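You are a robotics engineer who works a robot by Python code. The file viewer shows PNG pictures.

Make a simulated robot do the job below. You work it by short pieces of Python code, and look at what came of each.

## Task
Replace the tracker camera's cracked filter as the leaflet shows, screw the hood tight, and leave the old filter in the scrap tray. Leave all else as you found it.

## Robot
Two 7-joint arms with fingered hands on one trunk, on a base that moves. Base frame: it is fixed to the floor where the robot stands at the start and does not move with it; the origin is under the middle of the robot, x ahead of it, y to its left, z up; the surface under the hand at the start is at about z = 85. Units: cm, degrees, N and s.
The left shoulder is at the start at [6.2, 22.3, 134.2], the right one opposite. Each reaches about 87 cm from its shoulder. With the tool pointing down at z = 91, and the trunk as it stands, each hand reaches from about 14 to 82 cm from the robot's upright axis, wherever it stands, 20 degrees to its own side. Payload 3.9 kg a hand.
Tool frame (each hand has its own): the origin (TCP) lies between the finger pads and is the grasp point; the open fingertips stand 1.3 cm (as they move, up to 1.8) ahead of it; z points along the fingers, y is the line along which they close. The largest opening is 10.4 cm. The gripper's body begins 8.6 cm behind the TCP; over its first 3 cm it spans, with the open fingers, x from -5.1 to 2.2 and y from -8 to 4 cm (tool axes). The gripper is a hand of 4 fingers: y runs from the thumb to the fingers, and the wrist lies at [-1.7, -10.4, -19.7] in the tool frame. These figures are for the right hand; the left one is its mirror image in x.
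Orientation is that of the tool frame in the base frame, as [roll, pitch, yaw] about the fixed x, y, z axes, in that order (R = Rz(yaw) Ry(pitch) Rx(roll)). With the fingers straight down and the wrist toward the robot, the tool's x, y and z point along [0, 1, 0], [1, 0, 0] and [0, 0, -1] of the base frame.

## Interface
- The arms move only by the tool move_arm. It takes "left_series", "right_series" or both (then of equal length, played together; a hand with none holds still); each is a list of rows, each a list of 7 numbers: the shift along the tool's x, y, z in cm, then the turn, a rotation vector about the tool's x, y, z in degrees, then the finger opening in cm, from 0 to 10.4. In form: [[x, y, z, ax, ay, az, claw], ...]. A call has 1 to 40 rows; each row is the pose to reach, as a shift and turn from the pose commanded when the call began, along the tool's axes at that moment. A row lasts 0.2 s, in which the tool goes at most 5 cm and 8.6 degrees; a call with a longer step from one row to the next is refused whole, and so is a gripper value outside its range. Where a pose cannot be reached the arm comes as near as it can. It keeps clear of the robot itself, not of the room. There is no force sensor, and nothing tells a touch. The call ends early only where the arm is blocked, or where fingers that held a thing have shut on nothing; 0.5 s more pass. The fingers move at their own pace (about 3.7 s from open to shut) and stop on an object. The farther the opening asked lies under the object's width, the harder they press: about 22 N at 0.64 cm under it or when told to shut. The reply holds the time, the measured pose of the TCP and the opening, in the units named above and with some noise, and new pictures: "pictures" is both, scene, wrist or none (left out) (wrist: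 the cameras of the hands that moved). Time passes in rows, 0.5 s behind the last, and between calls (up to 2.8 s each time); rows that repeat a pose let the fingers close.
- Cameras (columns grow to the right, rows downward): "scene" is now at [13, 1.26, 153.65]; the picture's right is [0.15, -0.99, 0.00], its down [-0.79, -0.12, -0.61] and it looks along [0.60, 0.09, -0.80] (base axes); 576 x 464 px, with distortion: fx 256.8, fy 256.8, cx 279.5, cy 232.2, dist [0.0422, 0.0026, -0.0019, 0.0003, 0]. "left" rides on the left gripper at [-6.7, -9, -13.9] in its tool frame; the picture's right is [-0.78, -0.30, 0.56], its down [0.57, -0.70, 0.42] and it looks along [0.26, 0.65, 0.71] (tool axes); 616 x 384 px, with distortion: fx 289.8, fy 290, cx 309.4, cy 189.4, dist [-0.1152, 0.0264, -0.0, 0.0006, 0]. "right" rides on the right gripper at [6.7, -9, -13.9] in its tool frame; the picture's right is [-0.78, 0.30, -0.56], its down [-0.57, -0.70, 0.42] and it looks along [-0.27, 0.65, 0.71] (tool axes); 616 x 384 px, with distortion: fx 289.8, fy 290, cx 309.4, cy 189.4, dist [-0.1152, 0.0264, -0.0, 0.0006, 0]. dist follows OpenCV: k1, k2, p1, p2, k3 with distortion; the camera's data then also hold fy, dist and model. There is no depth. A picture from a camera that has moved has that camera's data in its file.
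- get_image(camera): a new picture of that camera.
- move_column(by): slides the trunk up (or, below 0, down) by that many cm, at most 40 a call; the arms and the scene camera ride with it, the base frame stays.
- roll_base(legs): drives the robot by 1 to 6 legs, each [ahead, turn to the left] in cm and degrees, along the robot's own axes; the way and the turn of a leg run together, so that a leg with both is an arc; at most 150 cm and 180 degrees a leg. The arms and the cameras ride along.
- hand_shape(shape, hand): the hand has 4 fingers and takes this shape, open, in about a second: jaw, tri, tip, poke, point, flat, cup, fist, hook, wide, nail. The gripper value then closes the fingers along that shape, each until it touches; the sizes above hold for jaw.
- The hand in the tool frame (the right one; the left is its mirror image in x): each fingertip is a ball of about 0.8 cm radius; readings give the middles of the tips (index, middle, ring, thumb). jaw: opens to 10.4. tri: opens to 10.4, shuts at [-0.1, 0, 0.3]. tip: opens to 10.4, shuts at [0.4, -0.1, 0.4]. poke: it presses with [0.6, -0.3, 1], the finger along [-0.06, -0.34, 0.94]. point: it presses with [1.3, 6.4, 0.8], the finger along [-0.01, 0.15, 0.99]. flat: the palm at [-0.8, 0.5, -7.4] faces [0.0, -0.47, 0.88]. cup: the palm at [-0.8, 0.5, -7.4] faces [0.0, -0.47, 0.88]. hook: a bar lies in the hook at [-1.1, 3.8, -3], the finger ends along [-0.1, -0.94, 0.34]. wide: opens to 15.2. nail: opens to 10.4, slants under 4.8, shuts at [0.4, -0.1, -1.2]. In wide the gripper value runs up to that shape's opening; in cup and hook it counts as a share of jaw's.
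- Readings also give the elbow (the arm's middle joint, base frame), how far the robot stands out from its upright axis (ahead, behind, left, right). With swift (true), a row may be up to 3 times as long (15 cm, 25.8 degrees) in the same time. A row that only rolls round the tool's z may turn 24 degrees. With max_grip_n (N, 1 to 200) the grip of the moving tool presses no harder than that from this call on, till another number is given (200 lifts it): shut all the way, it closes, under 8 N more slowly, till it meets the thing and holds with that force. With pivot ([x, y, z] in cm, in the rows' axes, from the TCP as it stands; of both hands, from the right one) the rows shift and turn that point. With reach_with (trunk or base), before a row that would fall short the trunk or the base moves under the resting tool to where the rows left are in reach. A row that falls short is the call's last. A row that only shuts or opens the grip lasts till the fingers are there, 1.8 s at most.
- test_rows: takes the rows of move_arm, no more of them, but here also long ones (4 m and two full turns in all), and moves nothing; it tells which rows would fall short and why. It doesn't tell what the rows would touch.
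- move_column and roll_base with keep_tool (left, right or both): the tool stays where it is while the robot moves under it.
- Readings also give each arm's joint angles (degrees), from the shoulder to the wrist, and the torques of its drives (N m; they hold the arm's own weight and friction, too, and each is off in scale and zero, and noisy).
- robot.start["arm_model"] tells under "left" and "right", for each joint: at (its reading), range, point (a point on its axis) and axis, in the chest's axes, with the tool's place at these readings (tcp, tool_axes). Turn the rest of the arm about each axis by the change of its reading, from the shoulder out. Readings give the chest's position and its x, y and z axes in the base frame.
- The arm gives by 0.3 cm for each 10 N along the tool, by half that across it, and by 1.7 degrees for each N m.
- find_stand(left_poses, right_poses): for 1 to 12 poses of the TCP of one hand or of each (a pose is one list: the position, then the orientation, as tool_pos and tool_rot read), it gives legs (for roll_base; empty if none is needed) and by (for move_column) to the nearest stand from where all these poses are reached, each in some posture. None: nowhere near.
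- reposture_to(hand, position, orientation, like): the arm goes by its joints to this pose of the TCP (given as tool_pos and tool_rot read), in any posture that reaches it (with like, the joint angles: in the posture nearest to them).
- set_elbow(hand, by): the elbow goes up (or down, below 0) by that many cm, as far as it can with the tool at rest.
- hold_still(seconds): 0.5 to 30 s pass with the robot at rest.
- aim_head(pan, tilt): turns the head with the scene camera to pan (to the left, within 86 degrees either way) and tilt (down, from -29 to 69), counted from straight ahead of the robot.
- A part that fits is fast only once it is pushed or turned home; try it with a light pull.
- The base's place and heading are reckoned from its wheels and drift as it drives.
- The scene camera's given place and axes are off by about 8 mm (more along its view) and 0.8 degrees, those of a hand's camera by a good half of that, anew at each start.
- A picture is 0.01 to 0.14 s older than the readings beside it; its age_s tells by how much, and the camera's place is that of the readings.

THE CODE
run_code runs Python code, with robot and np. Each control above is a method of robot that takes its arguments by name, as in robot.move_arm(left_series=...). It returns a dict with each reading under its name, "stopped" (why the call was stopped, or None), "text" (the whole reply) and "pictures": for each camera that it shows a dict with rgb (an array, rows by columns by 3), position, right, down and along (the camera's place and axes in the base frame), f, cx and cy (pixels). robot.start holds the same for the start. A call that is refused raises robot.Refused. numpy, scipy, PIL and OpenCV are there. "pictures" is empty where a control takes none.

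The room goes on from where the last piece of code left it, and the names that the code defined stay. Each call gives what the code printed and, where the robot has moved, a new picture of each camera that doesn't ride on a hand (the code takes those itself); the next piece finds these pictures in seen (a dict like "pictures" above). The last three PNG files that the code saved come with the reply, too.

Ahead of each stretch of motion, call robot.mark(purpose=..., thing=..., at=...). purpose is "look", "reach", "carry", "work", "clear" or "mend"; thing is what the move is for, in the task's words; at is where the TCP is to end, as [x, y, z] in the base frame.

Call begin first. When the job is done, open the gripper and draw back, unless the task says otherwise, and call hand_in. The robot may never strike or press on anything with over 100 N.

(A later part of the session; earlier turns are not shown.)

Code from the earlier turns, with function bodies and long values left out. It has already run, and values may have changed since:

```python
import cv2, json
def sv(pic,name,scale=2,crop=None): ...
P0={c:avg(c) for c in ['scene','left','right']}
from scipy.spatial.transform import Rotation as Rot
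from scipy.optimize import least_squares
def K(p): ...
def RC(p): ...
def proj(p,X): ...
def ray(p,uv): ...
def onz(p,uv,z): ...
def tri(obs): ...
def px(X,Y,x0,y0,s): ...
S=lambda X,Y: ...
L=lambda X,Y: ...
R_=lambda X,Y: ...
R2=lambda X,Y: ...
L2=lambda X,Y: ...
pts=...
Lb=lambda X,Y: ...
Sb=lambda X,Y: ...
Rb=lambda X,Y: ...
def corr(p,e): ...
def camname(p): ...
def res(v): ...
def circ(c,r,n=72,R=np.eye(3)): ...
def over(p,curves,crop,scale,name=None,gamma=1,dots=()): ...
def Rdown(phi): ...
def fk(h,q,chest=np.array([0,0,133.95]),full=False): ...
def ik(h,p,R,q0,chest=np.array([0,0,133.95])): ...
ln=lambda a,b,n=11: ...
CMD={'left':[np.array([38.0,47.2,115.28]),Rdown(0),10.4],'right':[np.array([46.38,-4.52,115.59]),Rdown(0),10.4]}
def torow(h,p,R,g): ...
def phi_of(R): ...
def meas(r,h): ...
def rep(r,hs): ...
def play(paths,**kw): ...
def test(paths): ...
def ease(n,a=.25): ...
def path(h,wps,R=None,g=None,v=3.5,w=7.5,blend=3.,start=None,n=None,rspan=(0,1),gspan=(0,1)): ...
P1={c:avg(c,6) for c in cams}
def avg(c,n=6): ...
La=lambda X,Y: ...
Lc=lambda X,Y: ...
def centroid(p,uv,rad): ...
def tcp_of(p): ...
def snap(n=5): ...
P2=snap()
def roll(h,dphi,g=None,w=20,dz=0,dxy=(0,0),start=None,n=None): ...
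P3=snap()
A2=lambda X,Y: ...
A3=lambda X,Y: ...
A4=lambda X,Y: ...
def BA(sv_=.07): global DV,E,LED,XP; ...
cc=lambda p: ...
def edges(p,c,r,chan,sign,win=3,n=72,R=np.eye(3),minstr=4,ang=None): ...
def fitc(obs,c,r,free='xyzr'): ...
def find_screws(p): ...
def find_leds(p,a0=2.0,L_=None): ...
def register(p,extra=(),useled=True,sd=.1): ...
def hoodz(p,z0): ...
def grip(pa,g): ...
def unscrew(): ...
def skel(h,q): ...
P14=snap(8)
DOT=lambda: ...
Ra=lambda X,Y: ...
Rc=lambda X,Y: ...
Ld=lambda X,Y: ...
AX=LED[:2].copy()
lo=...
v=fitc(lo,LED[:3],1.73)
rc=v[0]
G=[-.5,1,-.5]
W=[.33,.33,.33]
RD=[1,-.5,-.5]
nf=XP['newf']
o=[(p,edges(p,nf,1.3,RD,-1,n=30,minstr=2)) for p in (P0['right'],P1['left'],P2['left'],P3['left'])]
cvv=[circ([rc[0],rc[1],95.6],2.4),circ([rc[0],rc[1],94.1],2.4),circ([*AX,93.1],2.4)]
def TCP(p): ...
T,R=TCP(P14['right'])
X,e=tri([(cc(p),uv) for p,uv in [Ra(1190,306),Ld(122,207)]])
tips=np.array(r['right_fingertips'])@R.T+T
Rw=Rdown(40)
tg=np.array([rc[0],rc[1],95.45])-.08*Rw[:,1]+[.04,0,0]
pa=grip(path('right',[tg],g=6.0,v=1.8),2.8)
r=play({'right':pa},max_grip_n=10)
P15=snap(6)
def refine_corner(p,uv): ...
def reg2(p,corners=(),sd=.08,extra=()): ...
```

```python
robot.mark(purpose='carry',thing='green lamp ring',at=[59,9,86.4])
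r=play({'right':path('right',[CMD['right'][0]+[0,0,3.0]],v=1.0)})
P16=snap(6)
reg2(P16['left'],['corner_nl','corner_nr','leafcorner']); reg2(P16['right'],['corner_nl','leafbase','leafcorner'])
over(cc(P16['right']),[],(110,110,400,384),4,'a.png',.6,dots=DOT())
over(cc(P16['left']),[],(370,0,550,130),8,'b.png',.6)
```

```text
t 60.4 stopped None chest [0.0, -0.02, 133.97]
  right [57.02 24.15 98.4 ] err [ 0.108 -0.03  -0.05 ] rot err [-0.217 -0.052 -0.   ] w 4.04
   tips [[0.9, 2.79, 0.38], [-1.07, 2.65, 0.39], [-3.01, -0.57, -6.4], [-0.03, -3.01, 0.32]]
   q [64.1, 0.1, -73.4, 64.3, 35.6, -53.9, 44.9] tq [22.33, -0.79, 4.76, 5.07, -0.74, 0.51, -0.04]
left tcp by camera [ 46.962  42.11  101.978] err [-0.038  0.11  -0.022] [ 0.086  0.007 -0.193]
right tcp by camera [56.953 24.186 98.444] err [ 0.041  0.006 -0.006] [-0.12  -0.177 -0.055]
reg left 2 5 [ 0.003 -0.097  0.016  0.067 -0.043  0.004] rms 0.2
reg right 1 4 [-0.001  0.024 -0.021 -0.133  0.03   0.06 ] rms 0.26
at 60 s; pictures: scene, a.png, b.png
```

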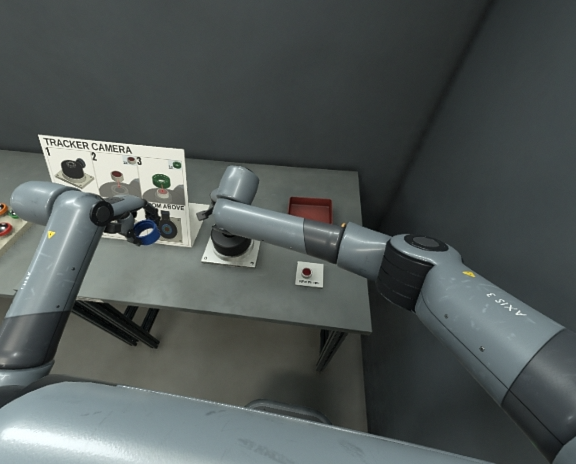

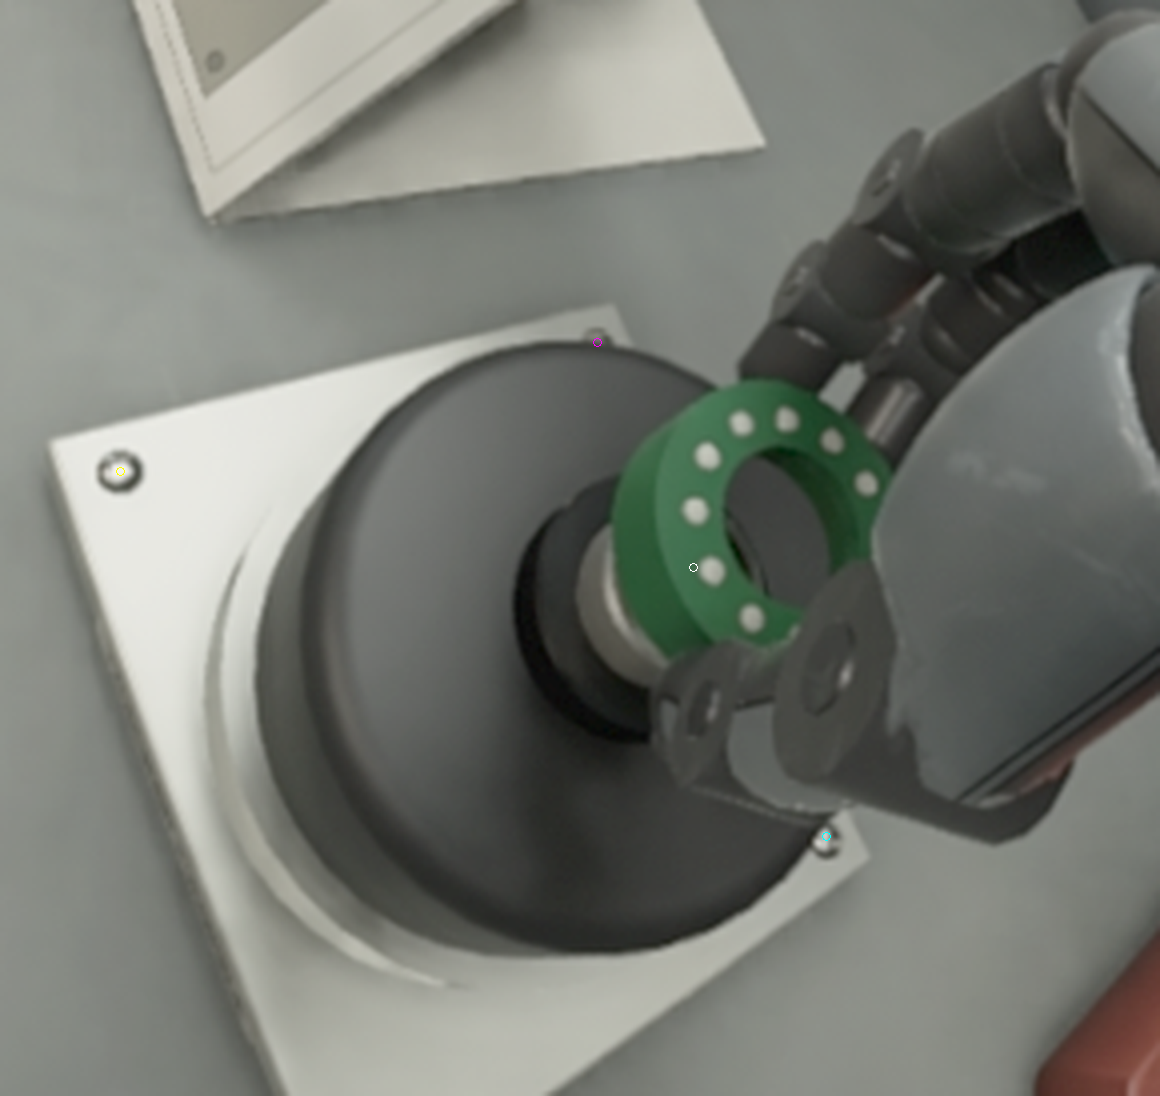

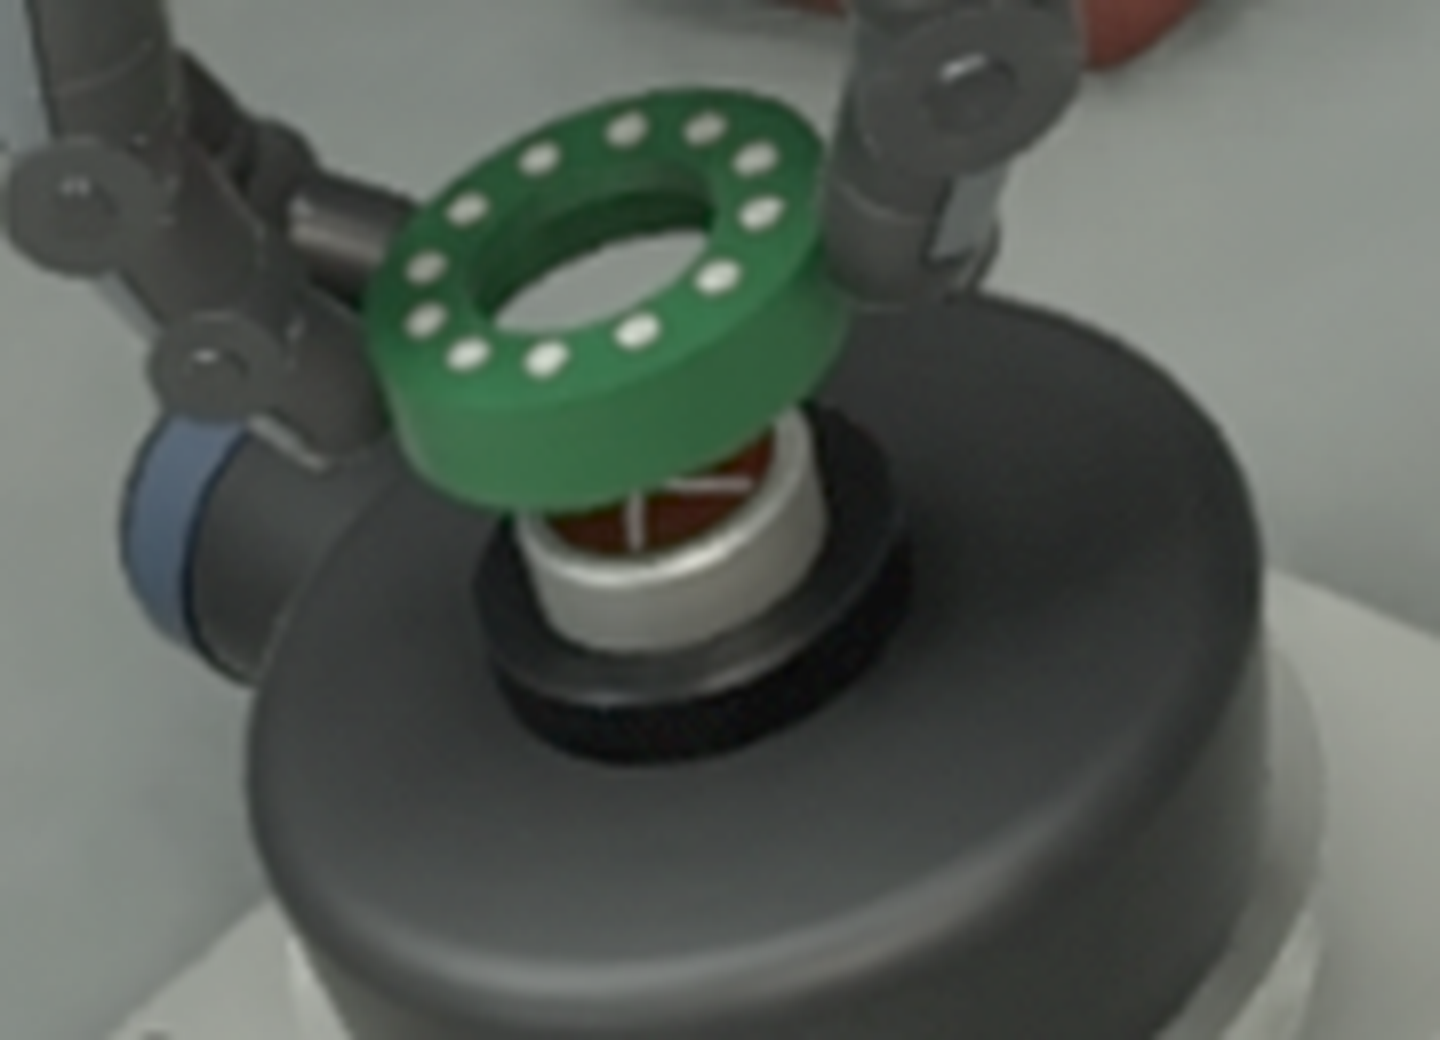

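```python
pa=path('right',[[58.6,11.5,98],[59,9,93],[59,9,86.35]],v=3.2,blend=4)
test({'right':pa})
r=play({'right':pa})
P17=snap(6)
reg2(P17['left'],['corner_nl','corner_nr','leafcorner']); reg2(P17['right'],['corner_nr','corner_fr'])
T,R=TCP(P17['right']); print(T)
over(cc(P17['right']),[circ([T[0],T[1],85.05],2.43)],(0,0,616,384),2.5,'a.png',.7,dots=DOT())
over(cc(P17['left']),[circ([*AX,95.25],1.55),circ([*AX,94.2],2.44),circ([*AX,94.2],1.55)],(400,10,510,110),10,'b.png',.6)
```

```text
every row is in reach
right fingertips at the last pose, as now bent (base frame): [[60.6, 11.5, 86.0], [61.8, 9.9, 86.0], [60.6, 6.4, 92.8], [56.7, 7.1, 86.1]]
t 62.7 stopped None chest [-0.01, -0.02, 133.97]
  right [59.12  8.98 86.32] err [ 0.12 -0.02 -0.03] rot err [-0.217 -0.052 -0.   ] w 4.03
   tips [[0.9, 2.79, 0.38], [-1.07, 2.65, 0.39], [-3.01, -0.57, -6.4], [-0.03, -3.01, 0.32]]
   q [49.1, 17.3, -76.1, 70.2, 31.0, -39.5, 38.6] tq [21.8, 0.35, 5.05, 6.09, -0.8, 0.72, 0.03]
left tcp by camera [ 46.953  42.111 101.99 ] err [-0.047  0.111 -0.01 ] [ 0.094  0.001 -0.196]
right tcp by camera [59.095  9.071 86.392] err [0.095 0.071 0.042] [-0.114 -0.068  0.017]
reg left 2 5 [-0.036 -0.095 -0.04   0.069 -0.02  -0.015] rms 0.16
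reg right 0 2 [-0.023  0.106  0.011 -0.01  -0.009 -0.018] rms 0.03
[59.066  8.986 86.325]
at 63 s; pictures: scene, a.png, b.png
```

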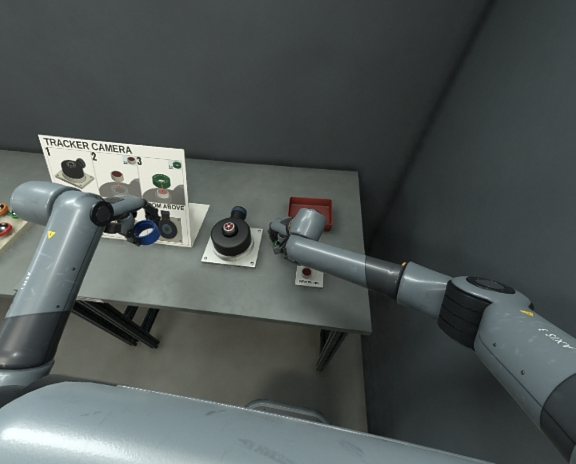

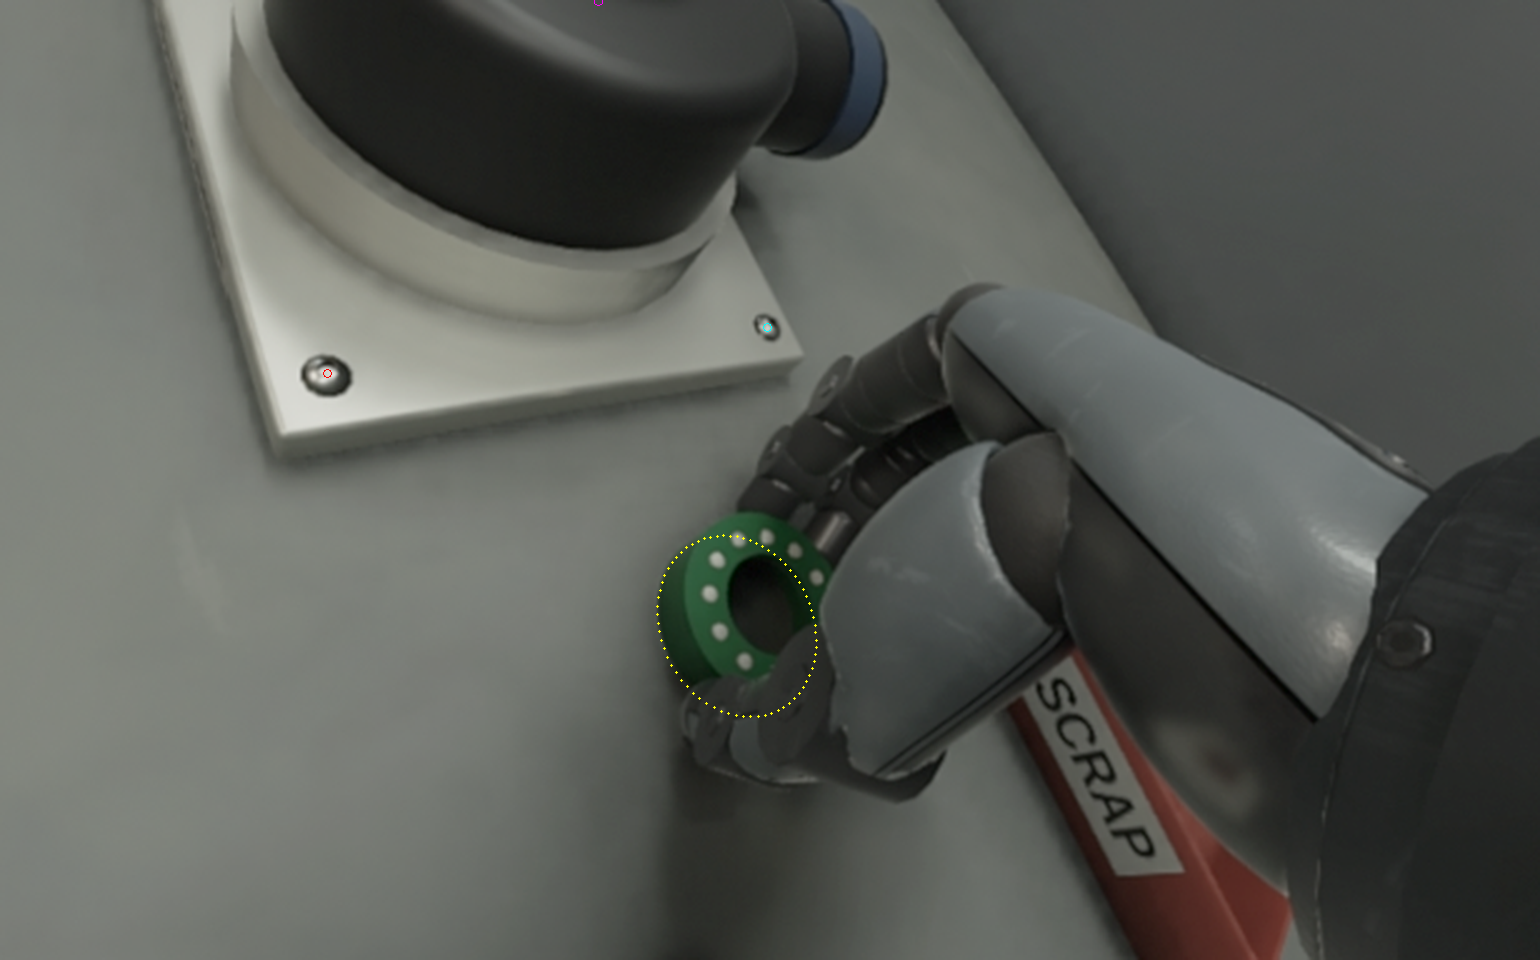

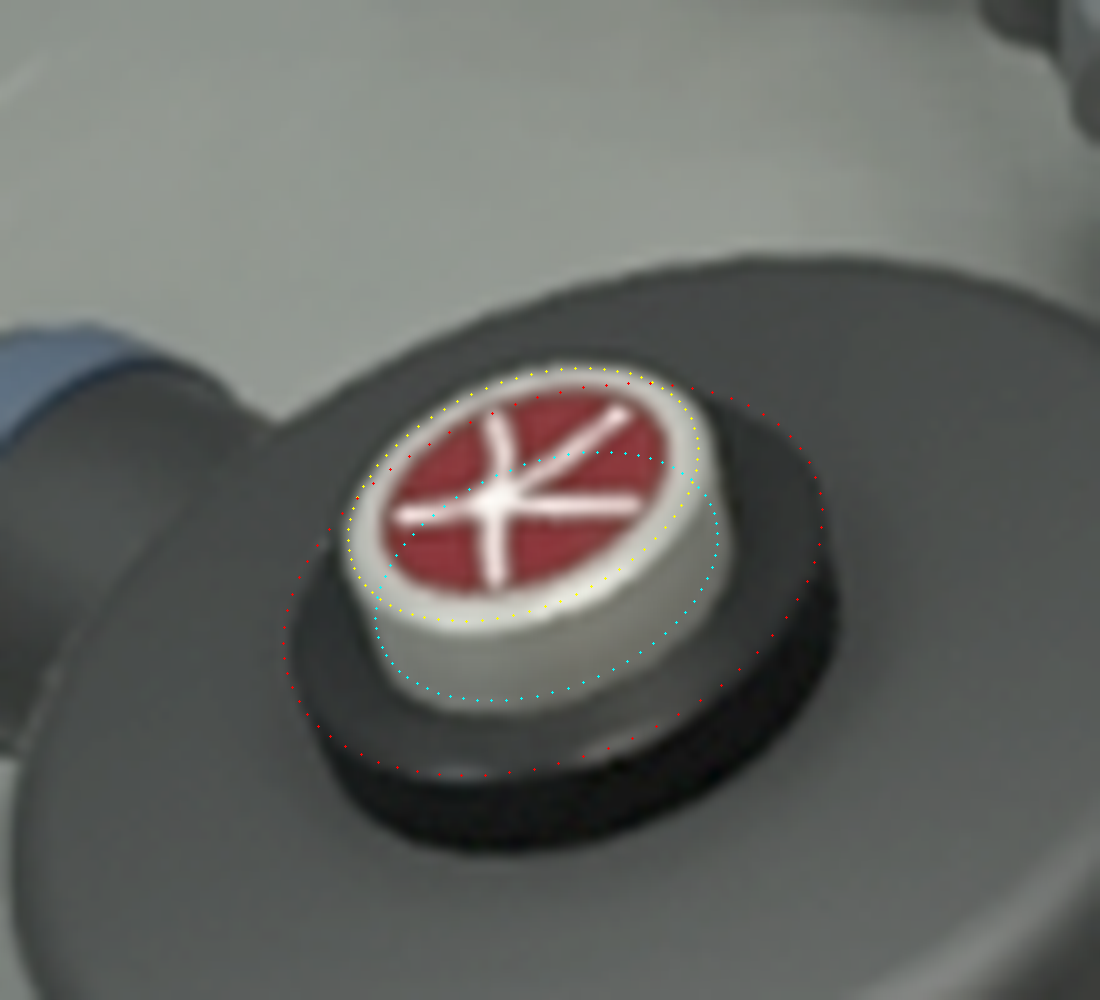

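```python
robot.mark(purpose='clear',thing='green lamp ring',at=[59,9,93])
r=play({'right':[(CMD['right'][0],CMD['right'][1],5.8)]})
P18={'right':avg('right',6)}
robot.mark(purpose='reach',thing='cracked filter',at=[57,24.2,95.3])
pa=path('right',[[59,9,94],[58.5,12.5,99.5],[56.95,24.2,99.8]],g=4.4,v=3.5,blend=4,gspan=(.3,.9))
r=play({'right':pa})
P19=snap(6)
reg2(P19['left'],['corner_nl','corner_nr','leafcorner']); reg2(P19['right'],['corner_nl','leafbase','leafcorner','corner_fl'])
o=[(P19[h],edges(P19[h],[*AX,95.25],1.28,RD,-1,n=60,minstr=6)) for h in ['left','right']]
v=fitc(o,[*AX,95.25],1.28); print('glass',v); fc=v[0]
o=[(P19['right'],edges(P19['right'],[fc[0],fc[1],95.15],1.63,W,-1,ang=(-40,90),n=30)),(P19['left'],edges(P19['left'],[fc[0],fc[1],95.15],1.63,W,-1,ang=(-110,50),n=30))]
print('rim',fitc(o,[fc[0],fc[1],95.15],1.63,'zr'))
print(TCP(P19['right'])[0])
fv=[circ(fc[:3],fc[3]),circ([*AX,94.2],2.44),circ([*AX,94.2],1.63)]
over(cc(P18['right']),[],(200,150,400,340),4,'a.png',.6)
over(cc(P19['right']),fv,(200,200,330,320),10,'b.png',.6)
over(cc(P19['left']),fv,(360,0,540,110),8,'c.png',.6)
```

```text
t 64.1 stopped None chest [0.0, -0.02, 133.97]
  right [59.12  8.96 86.35] err [ 0.12 -0.04  0.  ] rot err [-0.217 -0.052 -0.   ] w 5.7
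   tips [[1.01, 3.59, 0.43], [-1.16, 3.65, 0.35], [-3.12, -0.7, -5.53], [-0.01, -3.75, 0.31]]
   q [49.0, 17.3, -76.0, 70.3, 30.9, -39.5, 38.7] tq [21.8, 0.15, 4.79, 5.51, -0.68, 0.68, -0.06]
t 66.4 stopped None chest [0.0, -0.01, 134.04]
  right [57.02 24.24 99.84] err [0.07 0.04 0.04] rot err [-0.282  0.025 -0.   ] w 4.35
   tips [[0.86, 2.93, 0.33], [-1.17, 3.04, 0.44], [-2.98, -0.7, -5.31], [-0.02, -3.05, 0.29]]
   q [65.3, 0.7, -73.0, 65.9, 36.7, -55.3, 45.1] tq [21.11, -0.12, 4.91, 5.58, -0.91, 0.69, 0.0]
left tcp by camera [ 46.952  42.121 101.979] err [-0.048  0.121 -0.021] [ 0.096  0.007 -0.196]
right tcp by camera [56.981 24.342 99.815] err [0.031 0.142 0.015] [-0.234 -0.09   0.019]
reg left 2 5 [-0.032 -0.09  -0.015  0.064 -0.035 -0.023] rms 0.17
reg right 1 5 [-0.022  0.017 -0.087 -0.128  0.01   0.063] rms 0.25
glass (array([56.965, 24.188, 95.266,  1.269]), np.float64(0.013), 108)
rim (array([56.965, 24.188, 95.217,  1.595]), np.float64(0.015), 59)
[56.892 24.281 99.846]
at 66 s; pictures: scene, a.png, b.png, c.png
```

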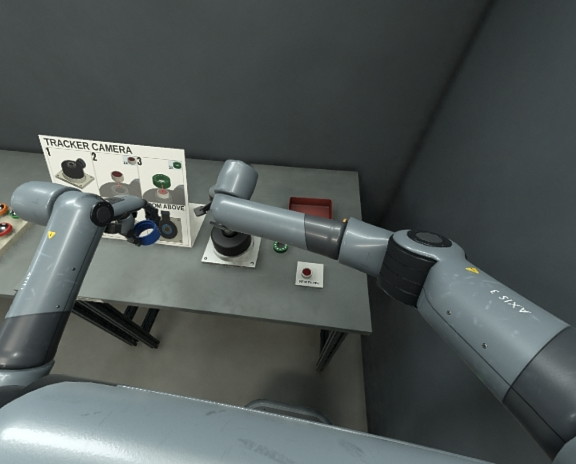

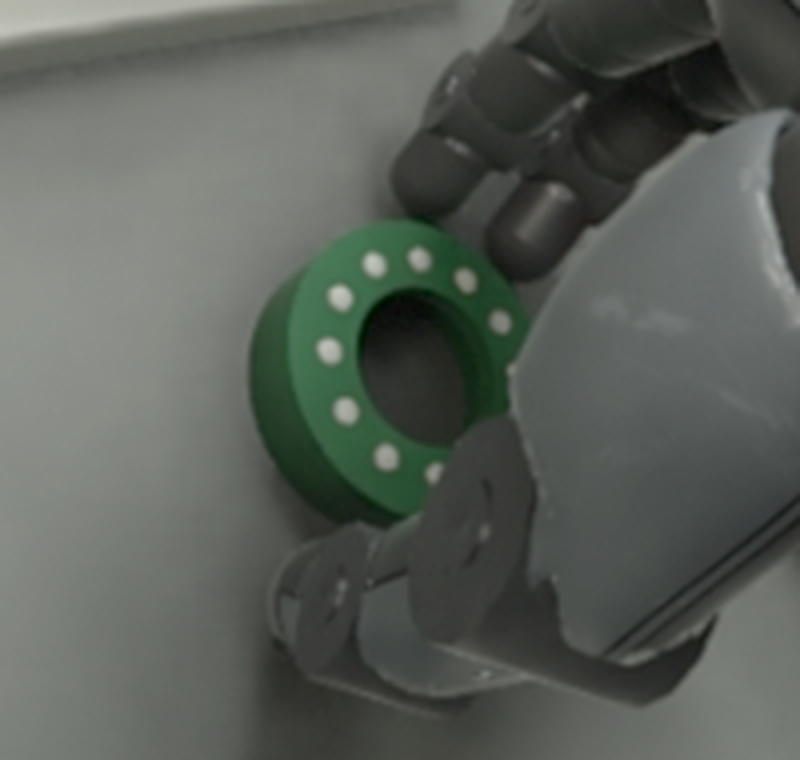

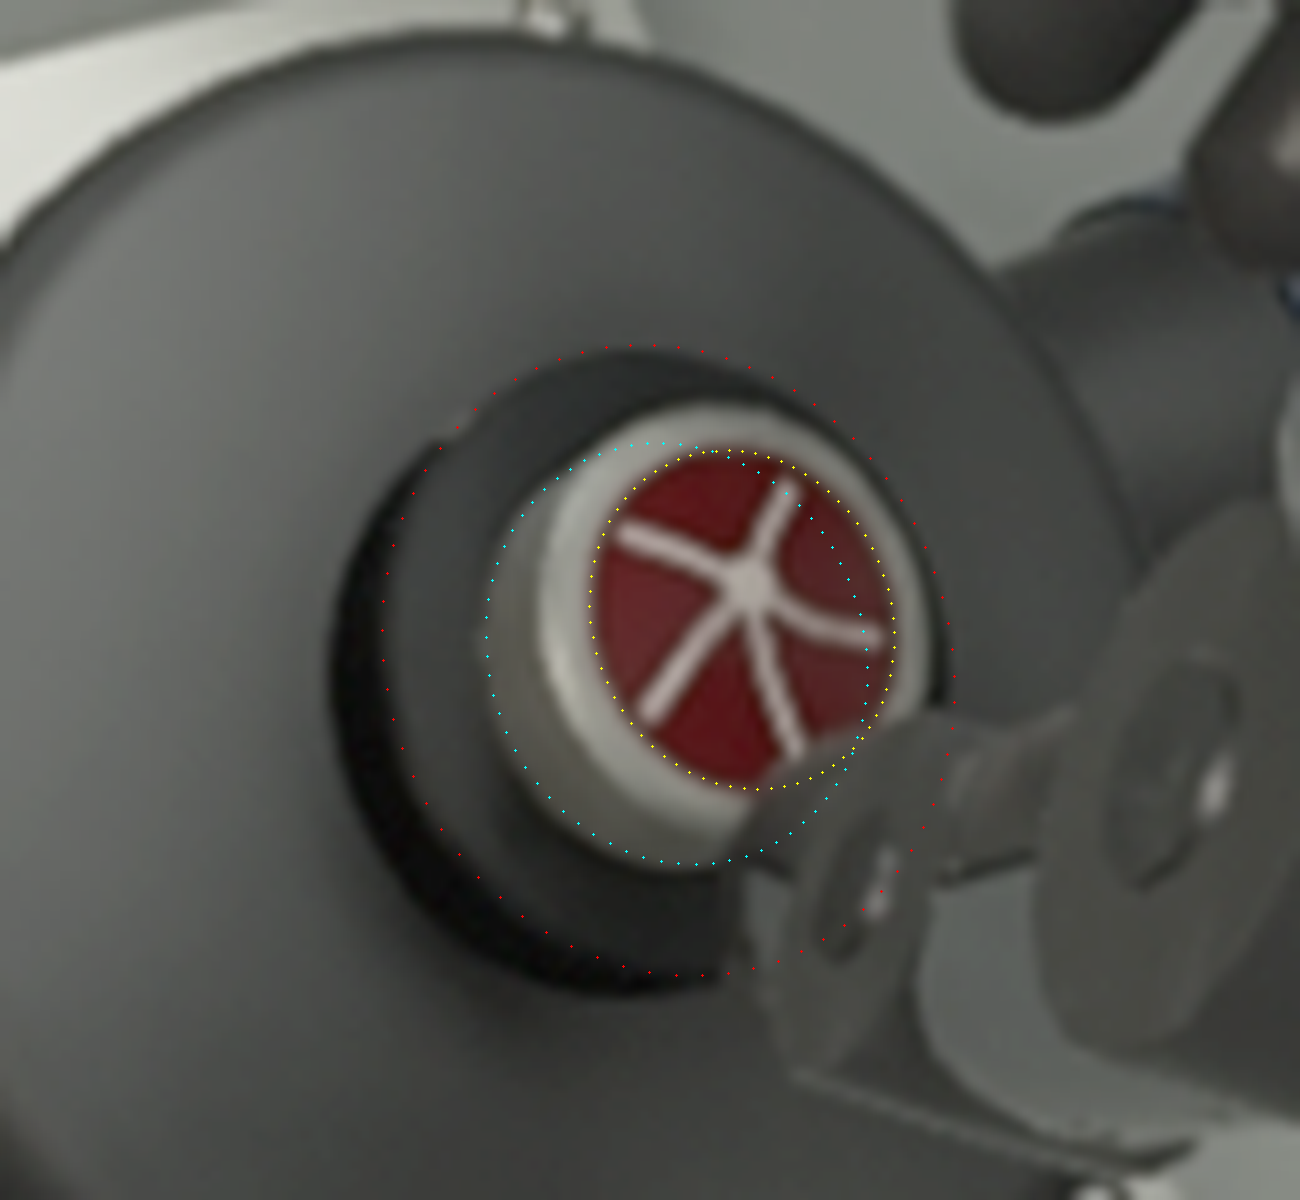

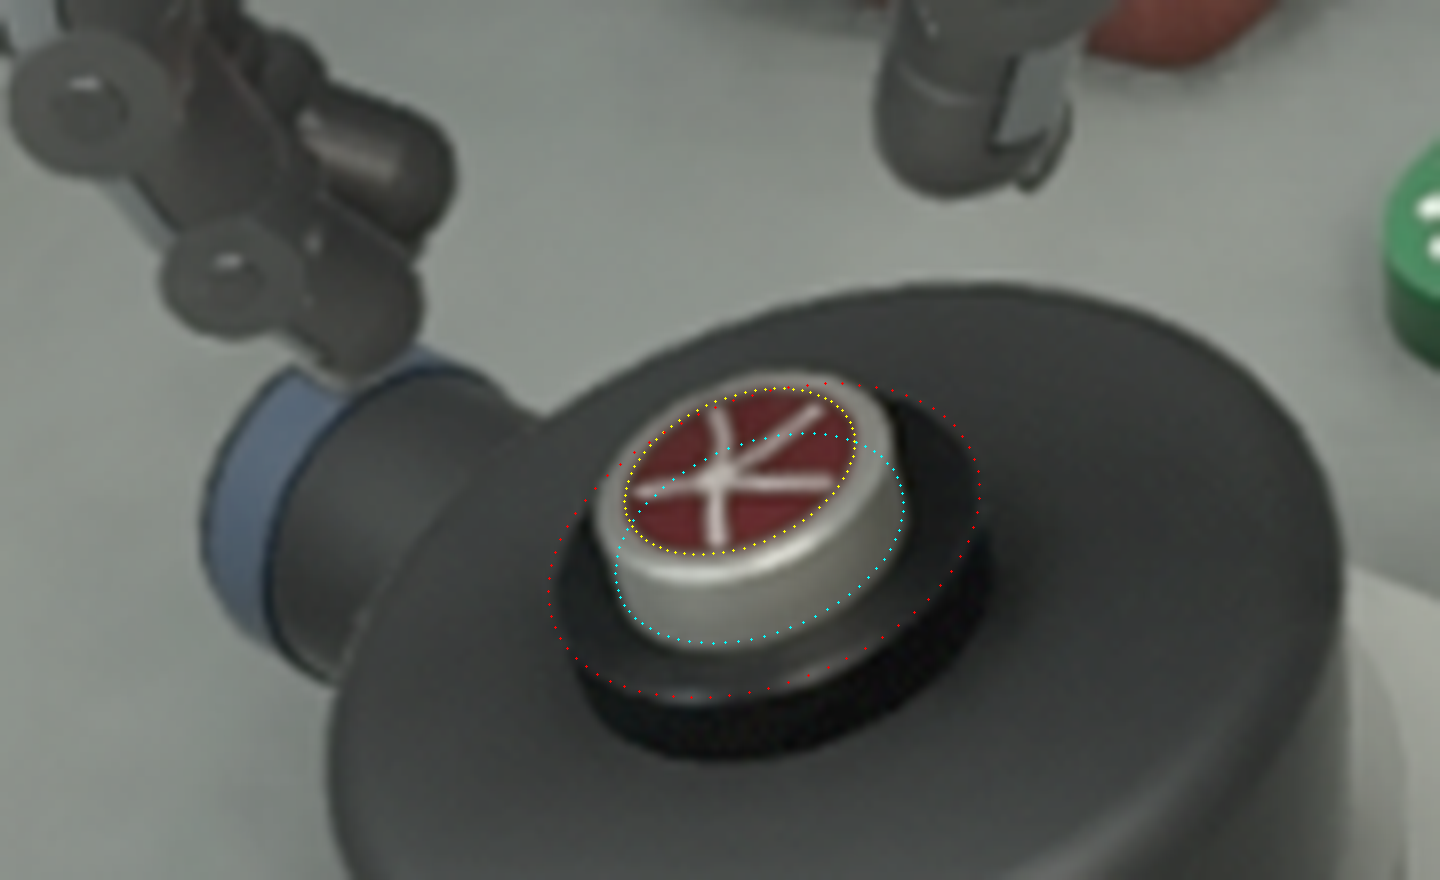

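```python
pa=grip(path('right',[[56.96,24.2,95.25]],g=3.9,v=1.5),1.3)
r=play({'right':pa},max_grip_n=8)
P20=snap(6)
reg2(P20['left'],['corner_nl','corner_nr','leafcorner']); reg2(P20['right'],['corner_nl','leafbase','leafcorner','corner_fl'])
o=[(P20[h],edges(P20[h],[*AX,95.25],1.28,RD,-1,n=60,minstr=6)) for h in ['left','right']]
v=fitc(o,[*AX,95.25],1.28); print('glass',v); fc=v[0]
T,R=TCP(P20['right']); print(T,R.T@(fc[:3]-T))
over(cc(P20['right']),fv,(220,170,360,320),8,'b.png',.6)
over(cc(P20['left']),fv,(360,0,540,110),8,'c.png',.5)
```

```text
t 68.6 stopped None chest [-0.01, -0.03, 134.03]
  right [57.05 24.17 95.29] err [ 0.09 -0.03  0.04] rot err [-0.23  -0.193 -0.   ] w 2.85
   tips [[0.85, 2.13, 0.41], [-1.08, 2.43, 0.54], [-3.04, -0.75, -5.87], [0.0, -2.15, 0.36]]
   q [64.0, -1.5, -77.8, 59.3, 36.1, -48.7, 46.5] tq [20.05, -1.12, 3.84, 4.52, -0.38, 0.36, 0.04]
left tcp by camera [ 46.953  42.098 101.978] err [-0.047  0.098 -0.022] [ 0.086  0.003 -0.201]
right tcp by camera [57.058 24.31  95.366] err [0.098 0.11  0.116] [-0.074 -0.239 -0.088]
reg left 2 5 [-0.025 -0.094 -0.023  0.07  -0.029 -0.006] rms 0.16
reg right 1 4 [ 0.008  0.138 -0.029 -0.109  0.028  0.015] rms 0.27
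glass (array([57.102, 24.242, 95.344,  1.267]), np.float64(0.011), 39)
[57.016 24.144 95.328] [ 0.02   0.129 -0.016]
at 69 s; pictures: scene, b.png, c.png
```

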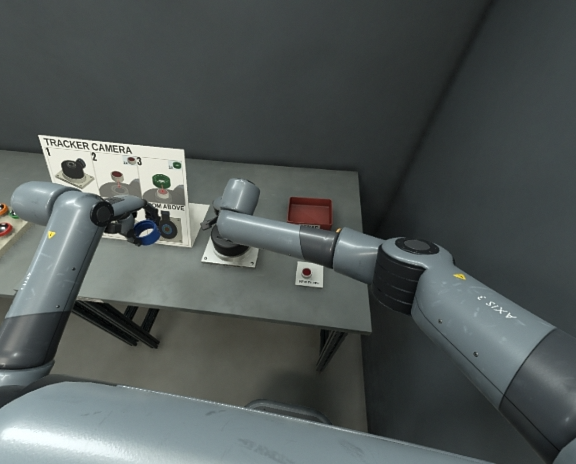

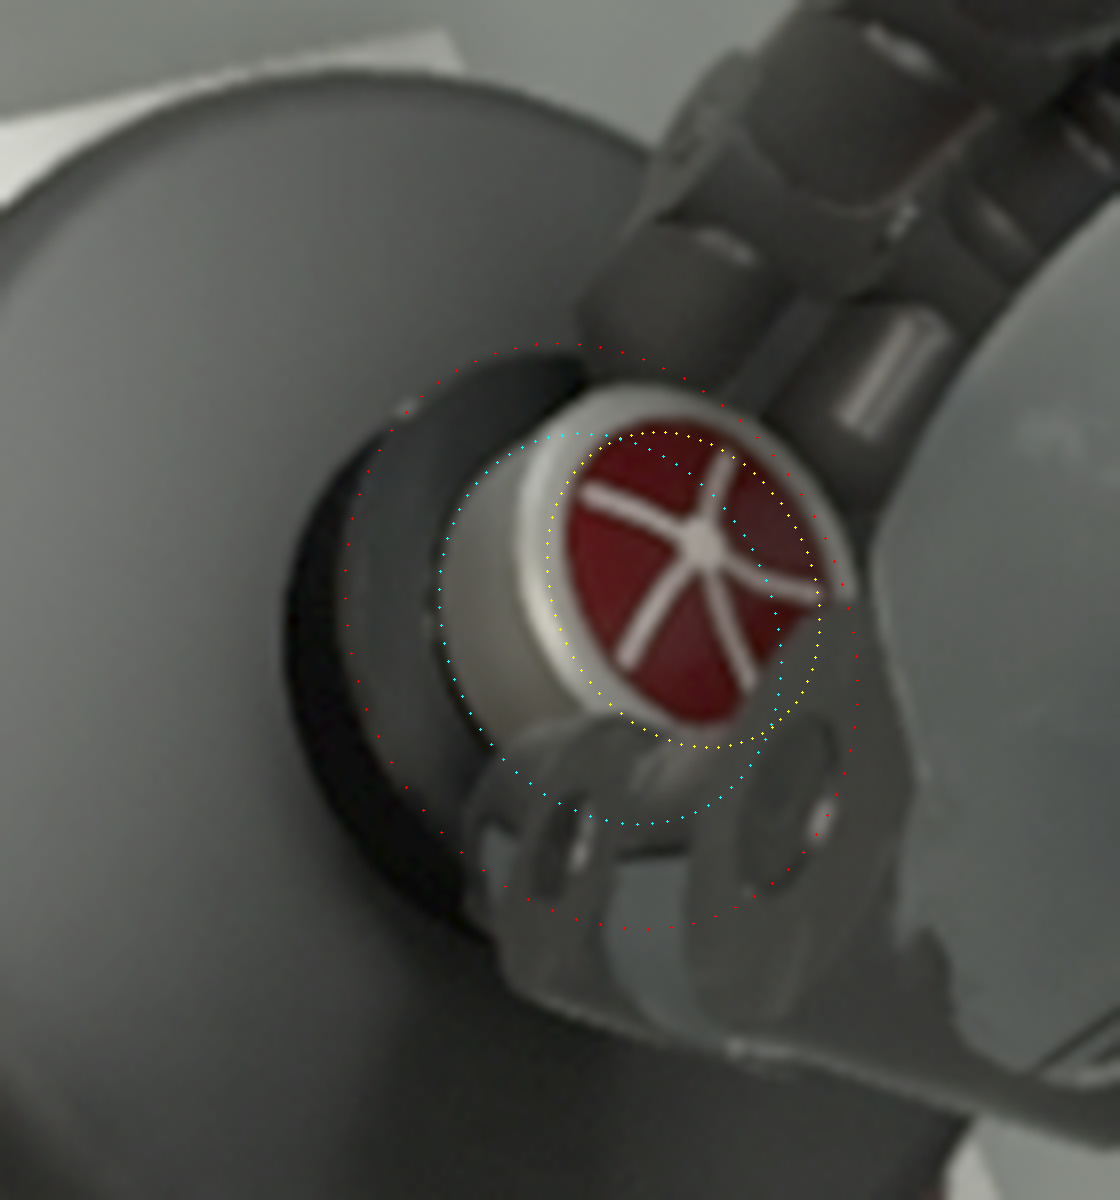

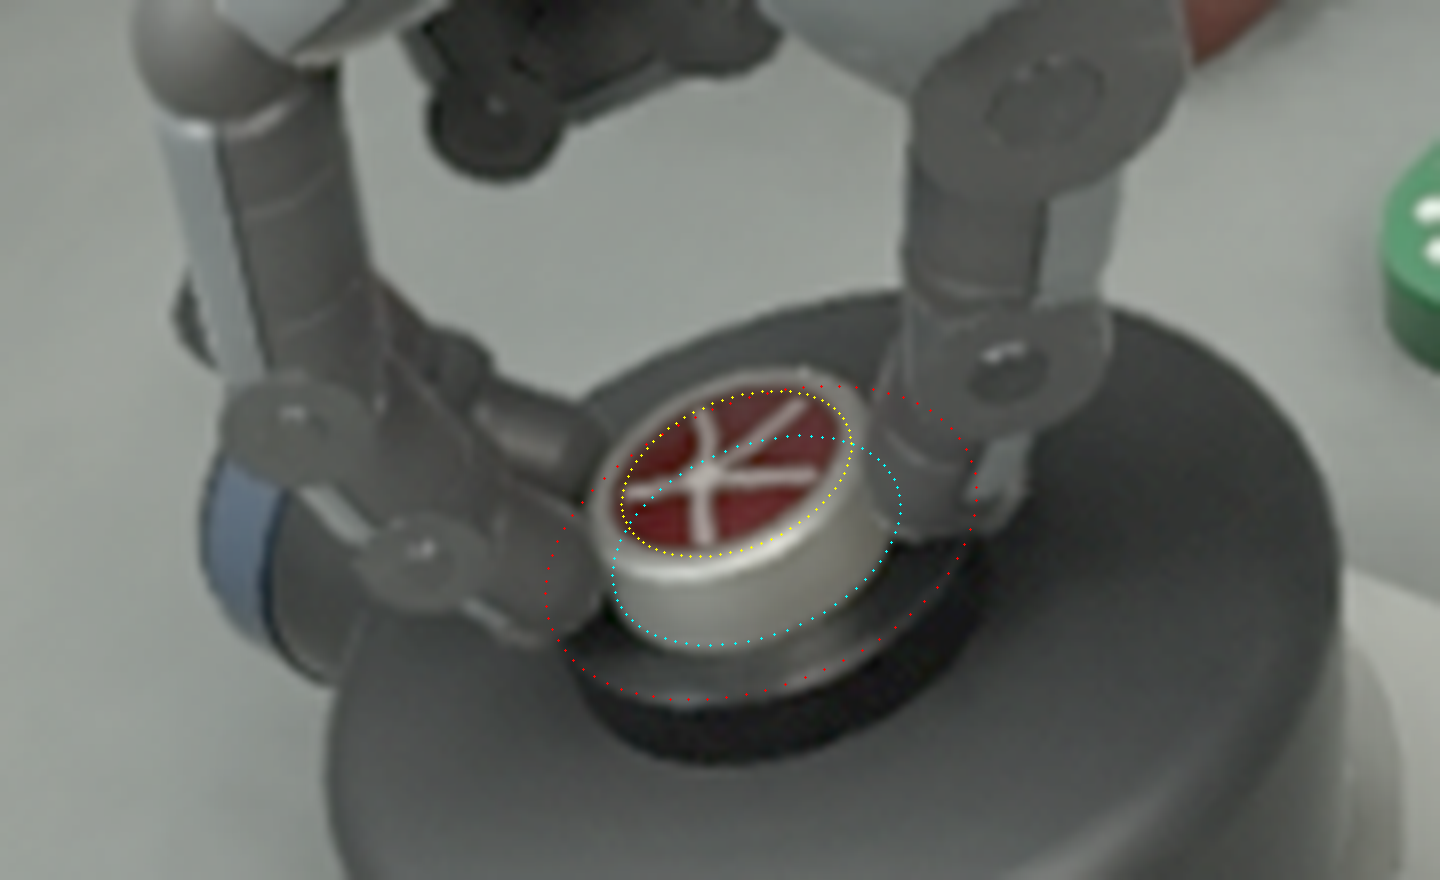

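```python
robot.mark(purpose='carry',thing='cracked filter',at=[73,1,87])
p0,R0,g0=CMD['right']
r=play({'right':[(p0+[0,0,dz],R0,g0) for dz in (.12,.3,.6,1.2,2.0,2.8,3.3)]})
P21=snap(6)
reg2(P21['left'],['corner_nl','corner_nr','leafcorner']); reg2(P21['right'],['corner_nl','leafbase','leafcorner','corner_fl'])
over(cc(P21['right']),[],(200,170,360,320),7,'b.png',.6)
over(cc(P21['left']),[],(360,0,540,110),8,'c.png',.5)
```

```text
t 70.5 stopped None chest [0.01, -0.01, 134.03]
  right [56.98 24.26 98.57] err [0.02 0.06 0.02] rot err [-0.217 -0.052 -0.   ] w 2.69
   tips [[0.85, 2.13, 0.41], [-1.16, 2.1, 0.36], [-3.01, -0.52, -6.4], [-0.03, -2.03, 0.29]]
   q [65.5, 0.8, -75.3, 64.6, 37.2, -53.1, 46.3] tq [22.83, 0.13, 5.34, 4.81, -0.77, 0.55, -0.07]
left tcp by camera [ 46.971  42.128 101.976] err [-0.029  0.128 -0.024] [ 0.08   0.011 -0.195]
right tcp by camera [57.068 24.278 98.514] err [ 0.108  0.078 -0.036] [-0.12  -0.076 -0.044]
reg left 3 6 [-0.019 -0.101 -0.015  0.048 -0.023 -0.061] rms 0.15
reg right 1 5 [-0.019  0.088 -0.106 -0.052  0.013  0.007] rms 0.26
at 70 s; pictures: scene, b.png, c.png
```

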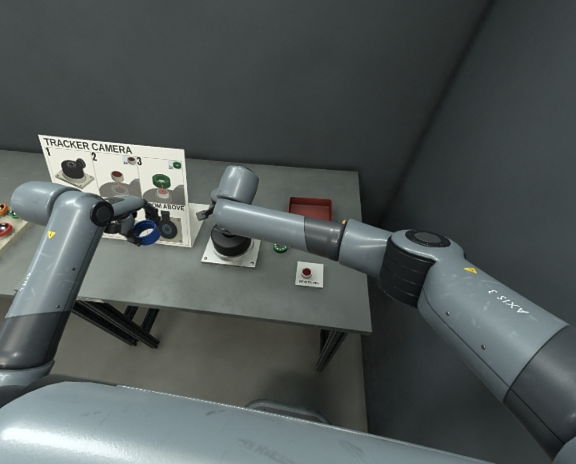

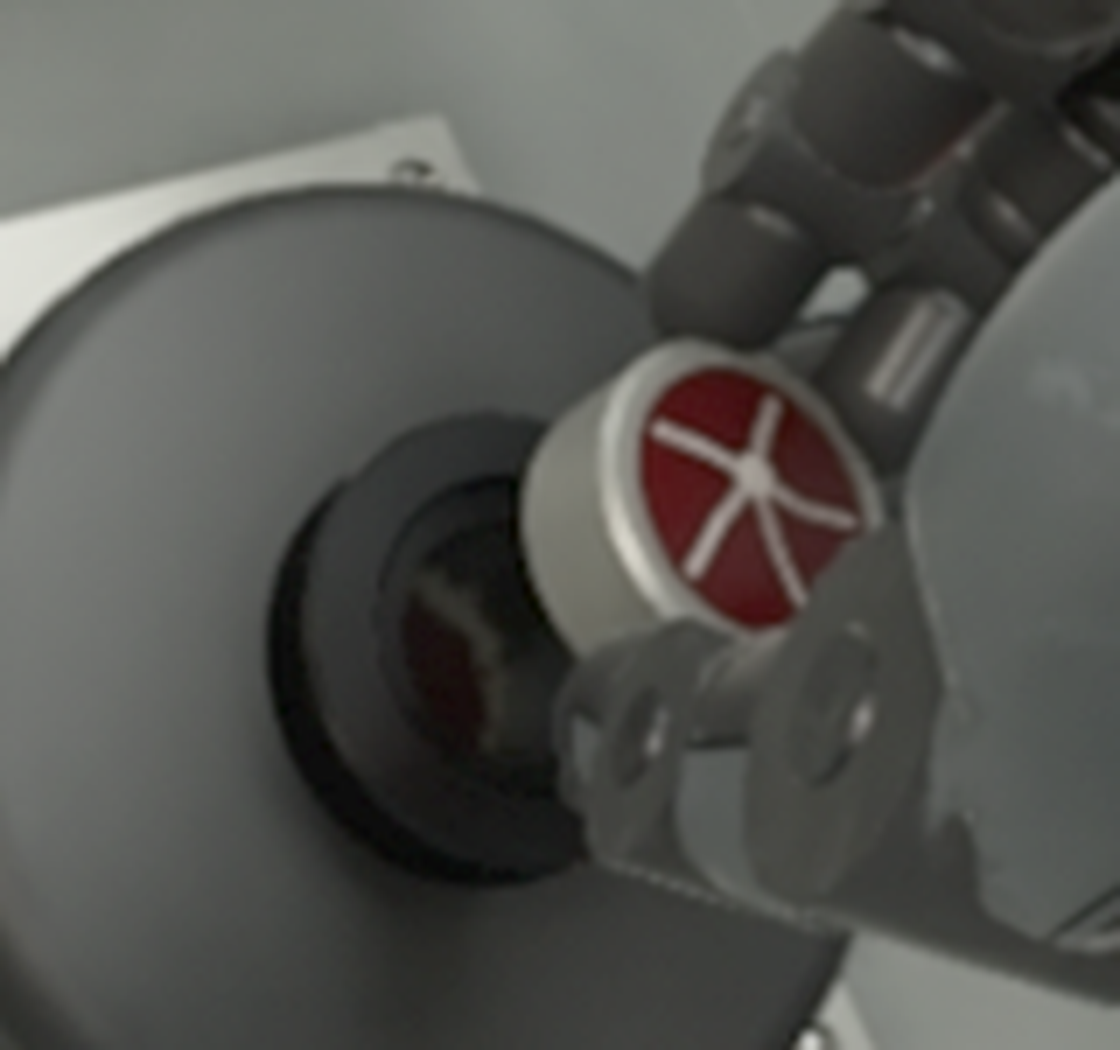

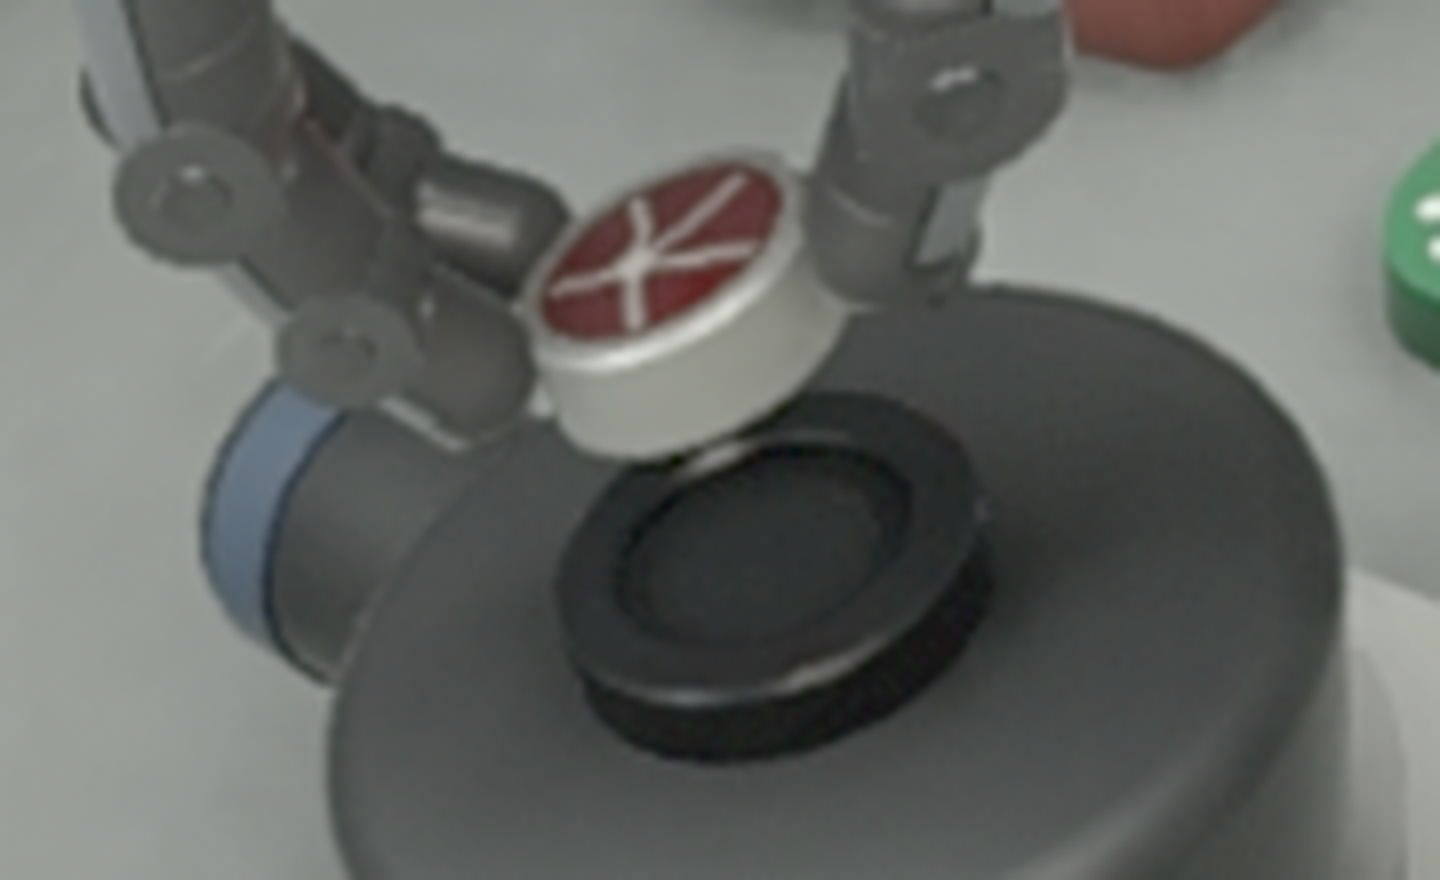

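```python
def tiltR(a,b): return Rot.from_rotvec(np.radians([a,b,0])).as_matrix()
def onplane(C,uv,c,n):
    d=ray(C,uv); t=((c-C['position'])@n)/(d@n); return C['position']+d*t[:,None]
def fit5(obs,c,r,ab=(0,0),fs=.03):
    def f(v):
        n=tiltR(*v[3:])[:,2]
        return np.concatenate([np.linalg.norm(onplane(cc(p),e,v[:3],n)-v[:3],axis=1)-r for p,e in obs])
    s=least_squares(f,np.r_[c,ab],loss='cauchy',f_scale=fs,x_scale=[1,1,1,30,30]); return s.x,np.median(np.abs(s.fun)).round(3),len(s.fun)
def track(ps,c,r,chan,ab=(0,0),wins=(8,4,3),minstr=4):
    v=np.r_[c,ab].astype(float)
    for w in wins:
        o=[(p,edges(p,v[:3],r,chan,-1,win=w,n=90,R=tiltR(*v[3:]),minstr=minstr)) for p in ps]; o=[q for q in o if len(q[1])]
        v,m,n=fit5(o,v[:3],r,v[3:])
    print('fit',v,m,n); return v
v=track([P21['left'],P21['right']],[57.2,24.3,98.6],1.269,RD,(-10,10))
T,R=TCP(P21['right']); print(R.T@(v[:3]-T),R.T@tiltR(*v[3:])[:,2])
Rf=tiltR(*v[3:]); cf=[circ(v[:3],1.269,R=Rf),circ(v[:3]-1.5*Rf[:,2],1.6,R=Rf)]
over(cc(P21['left']),cf+[circ([*AX,94.2],1.75)],(360,0,540,110),8,'c.png',.5)
C=cc(P0['right'])
for z in (88.5,89): 
    tr=onz(C,[Rb(*q)[1] for q in [(578,48),(955,305),(843,562),(400,283)]],z); print(z,tr[:,:2].round(1).tolist())
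over(cc(P14['scene']),[np.concatenate([ln(tr[i],tr[(i+1)%4],20) for i in range(4)])],(270,180,350,250),10,'a.png',.7)
pa=path('right',[[69.5,5.5,98],[73,.3,94],[73,.3,87.1]],Rdown(55),v=3.5,blend=4,rspan=(0,.7))
test({'right':pa})
```

```text
fit [57.111 24.284 98.458 -3.462  6.44 ] 0.015 143
[-0.003  0.185  0.081] [-0.029  0.124 -0.992]
88.5 [[79.0, 8.9], [80.0, -5.9], [68.2, -6.7], [67.3, 8.2]]
89 [[78.5, 8.9], [79.4, -5.8], [67.9, -6.6], [67.0, 8.1]]
right hand would fall short: row 10, 11, 12, 13 (row 10: the arm is stretched; short by 0.5 cm and 0.0 degrees; the last pose is in reach with the trunk moved by -10.0 cm; with reach_with the robot looks for a place from which the rows are in reach)
right fingertips at the last pose, as now bent (base frame): [[73.5, 2.6, 86.8], [75.1, 1.4, 86.8], [75.2, -1.8, 93.6], [71.9, -1.5, 87.0]]
at 70 s; pictures: scene, c.png, a.png
```

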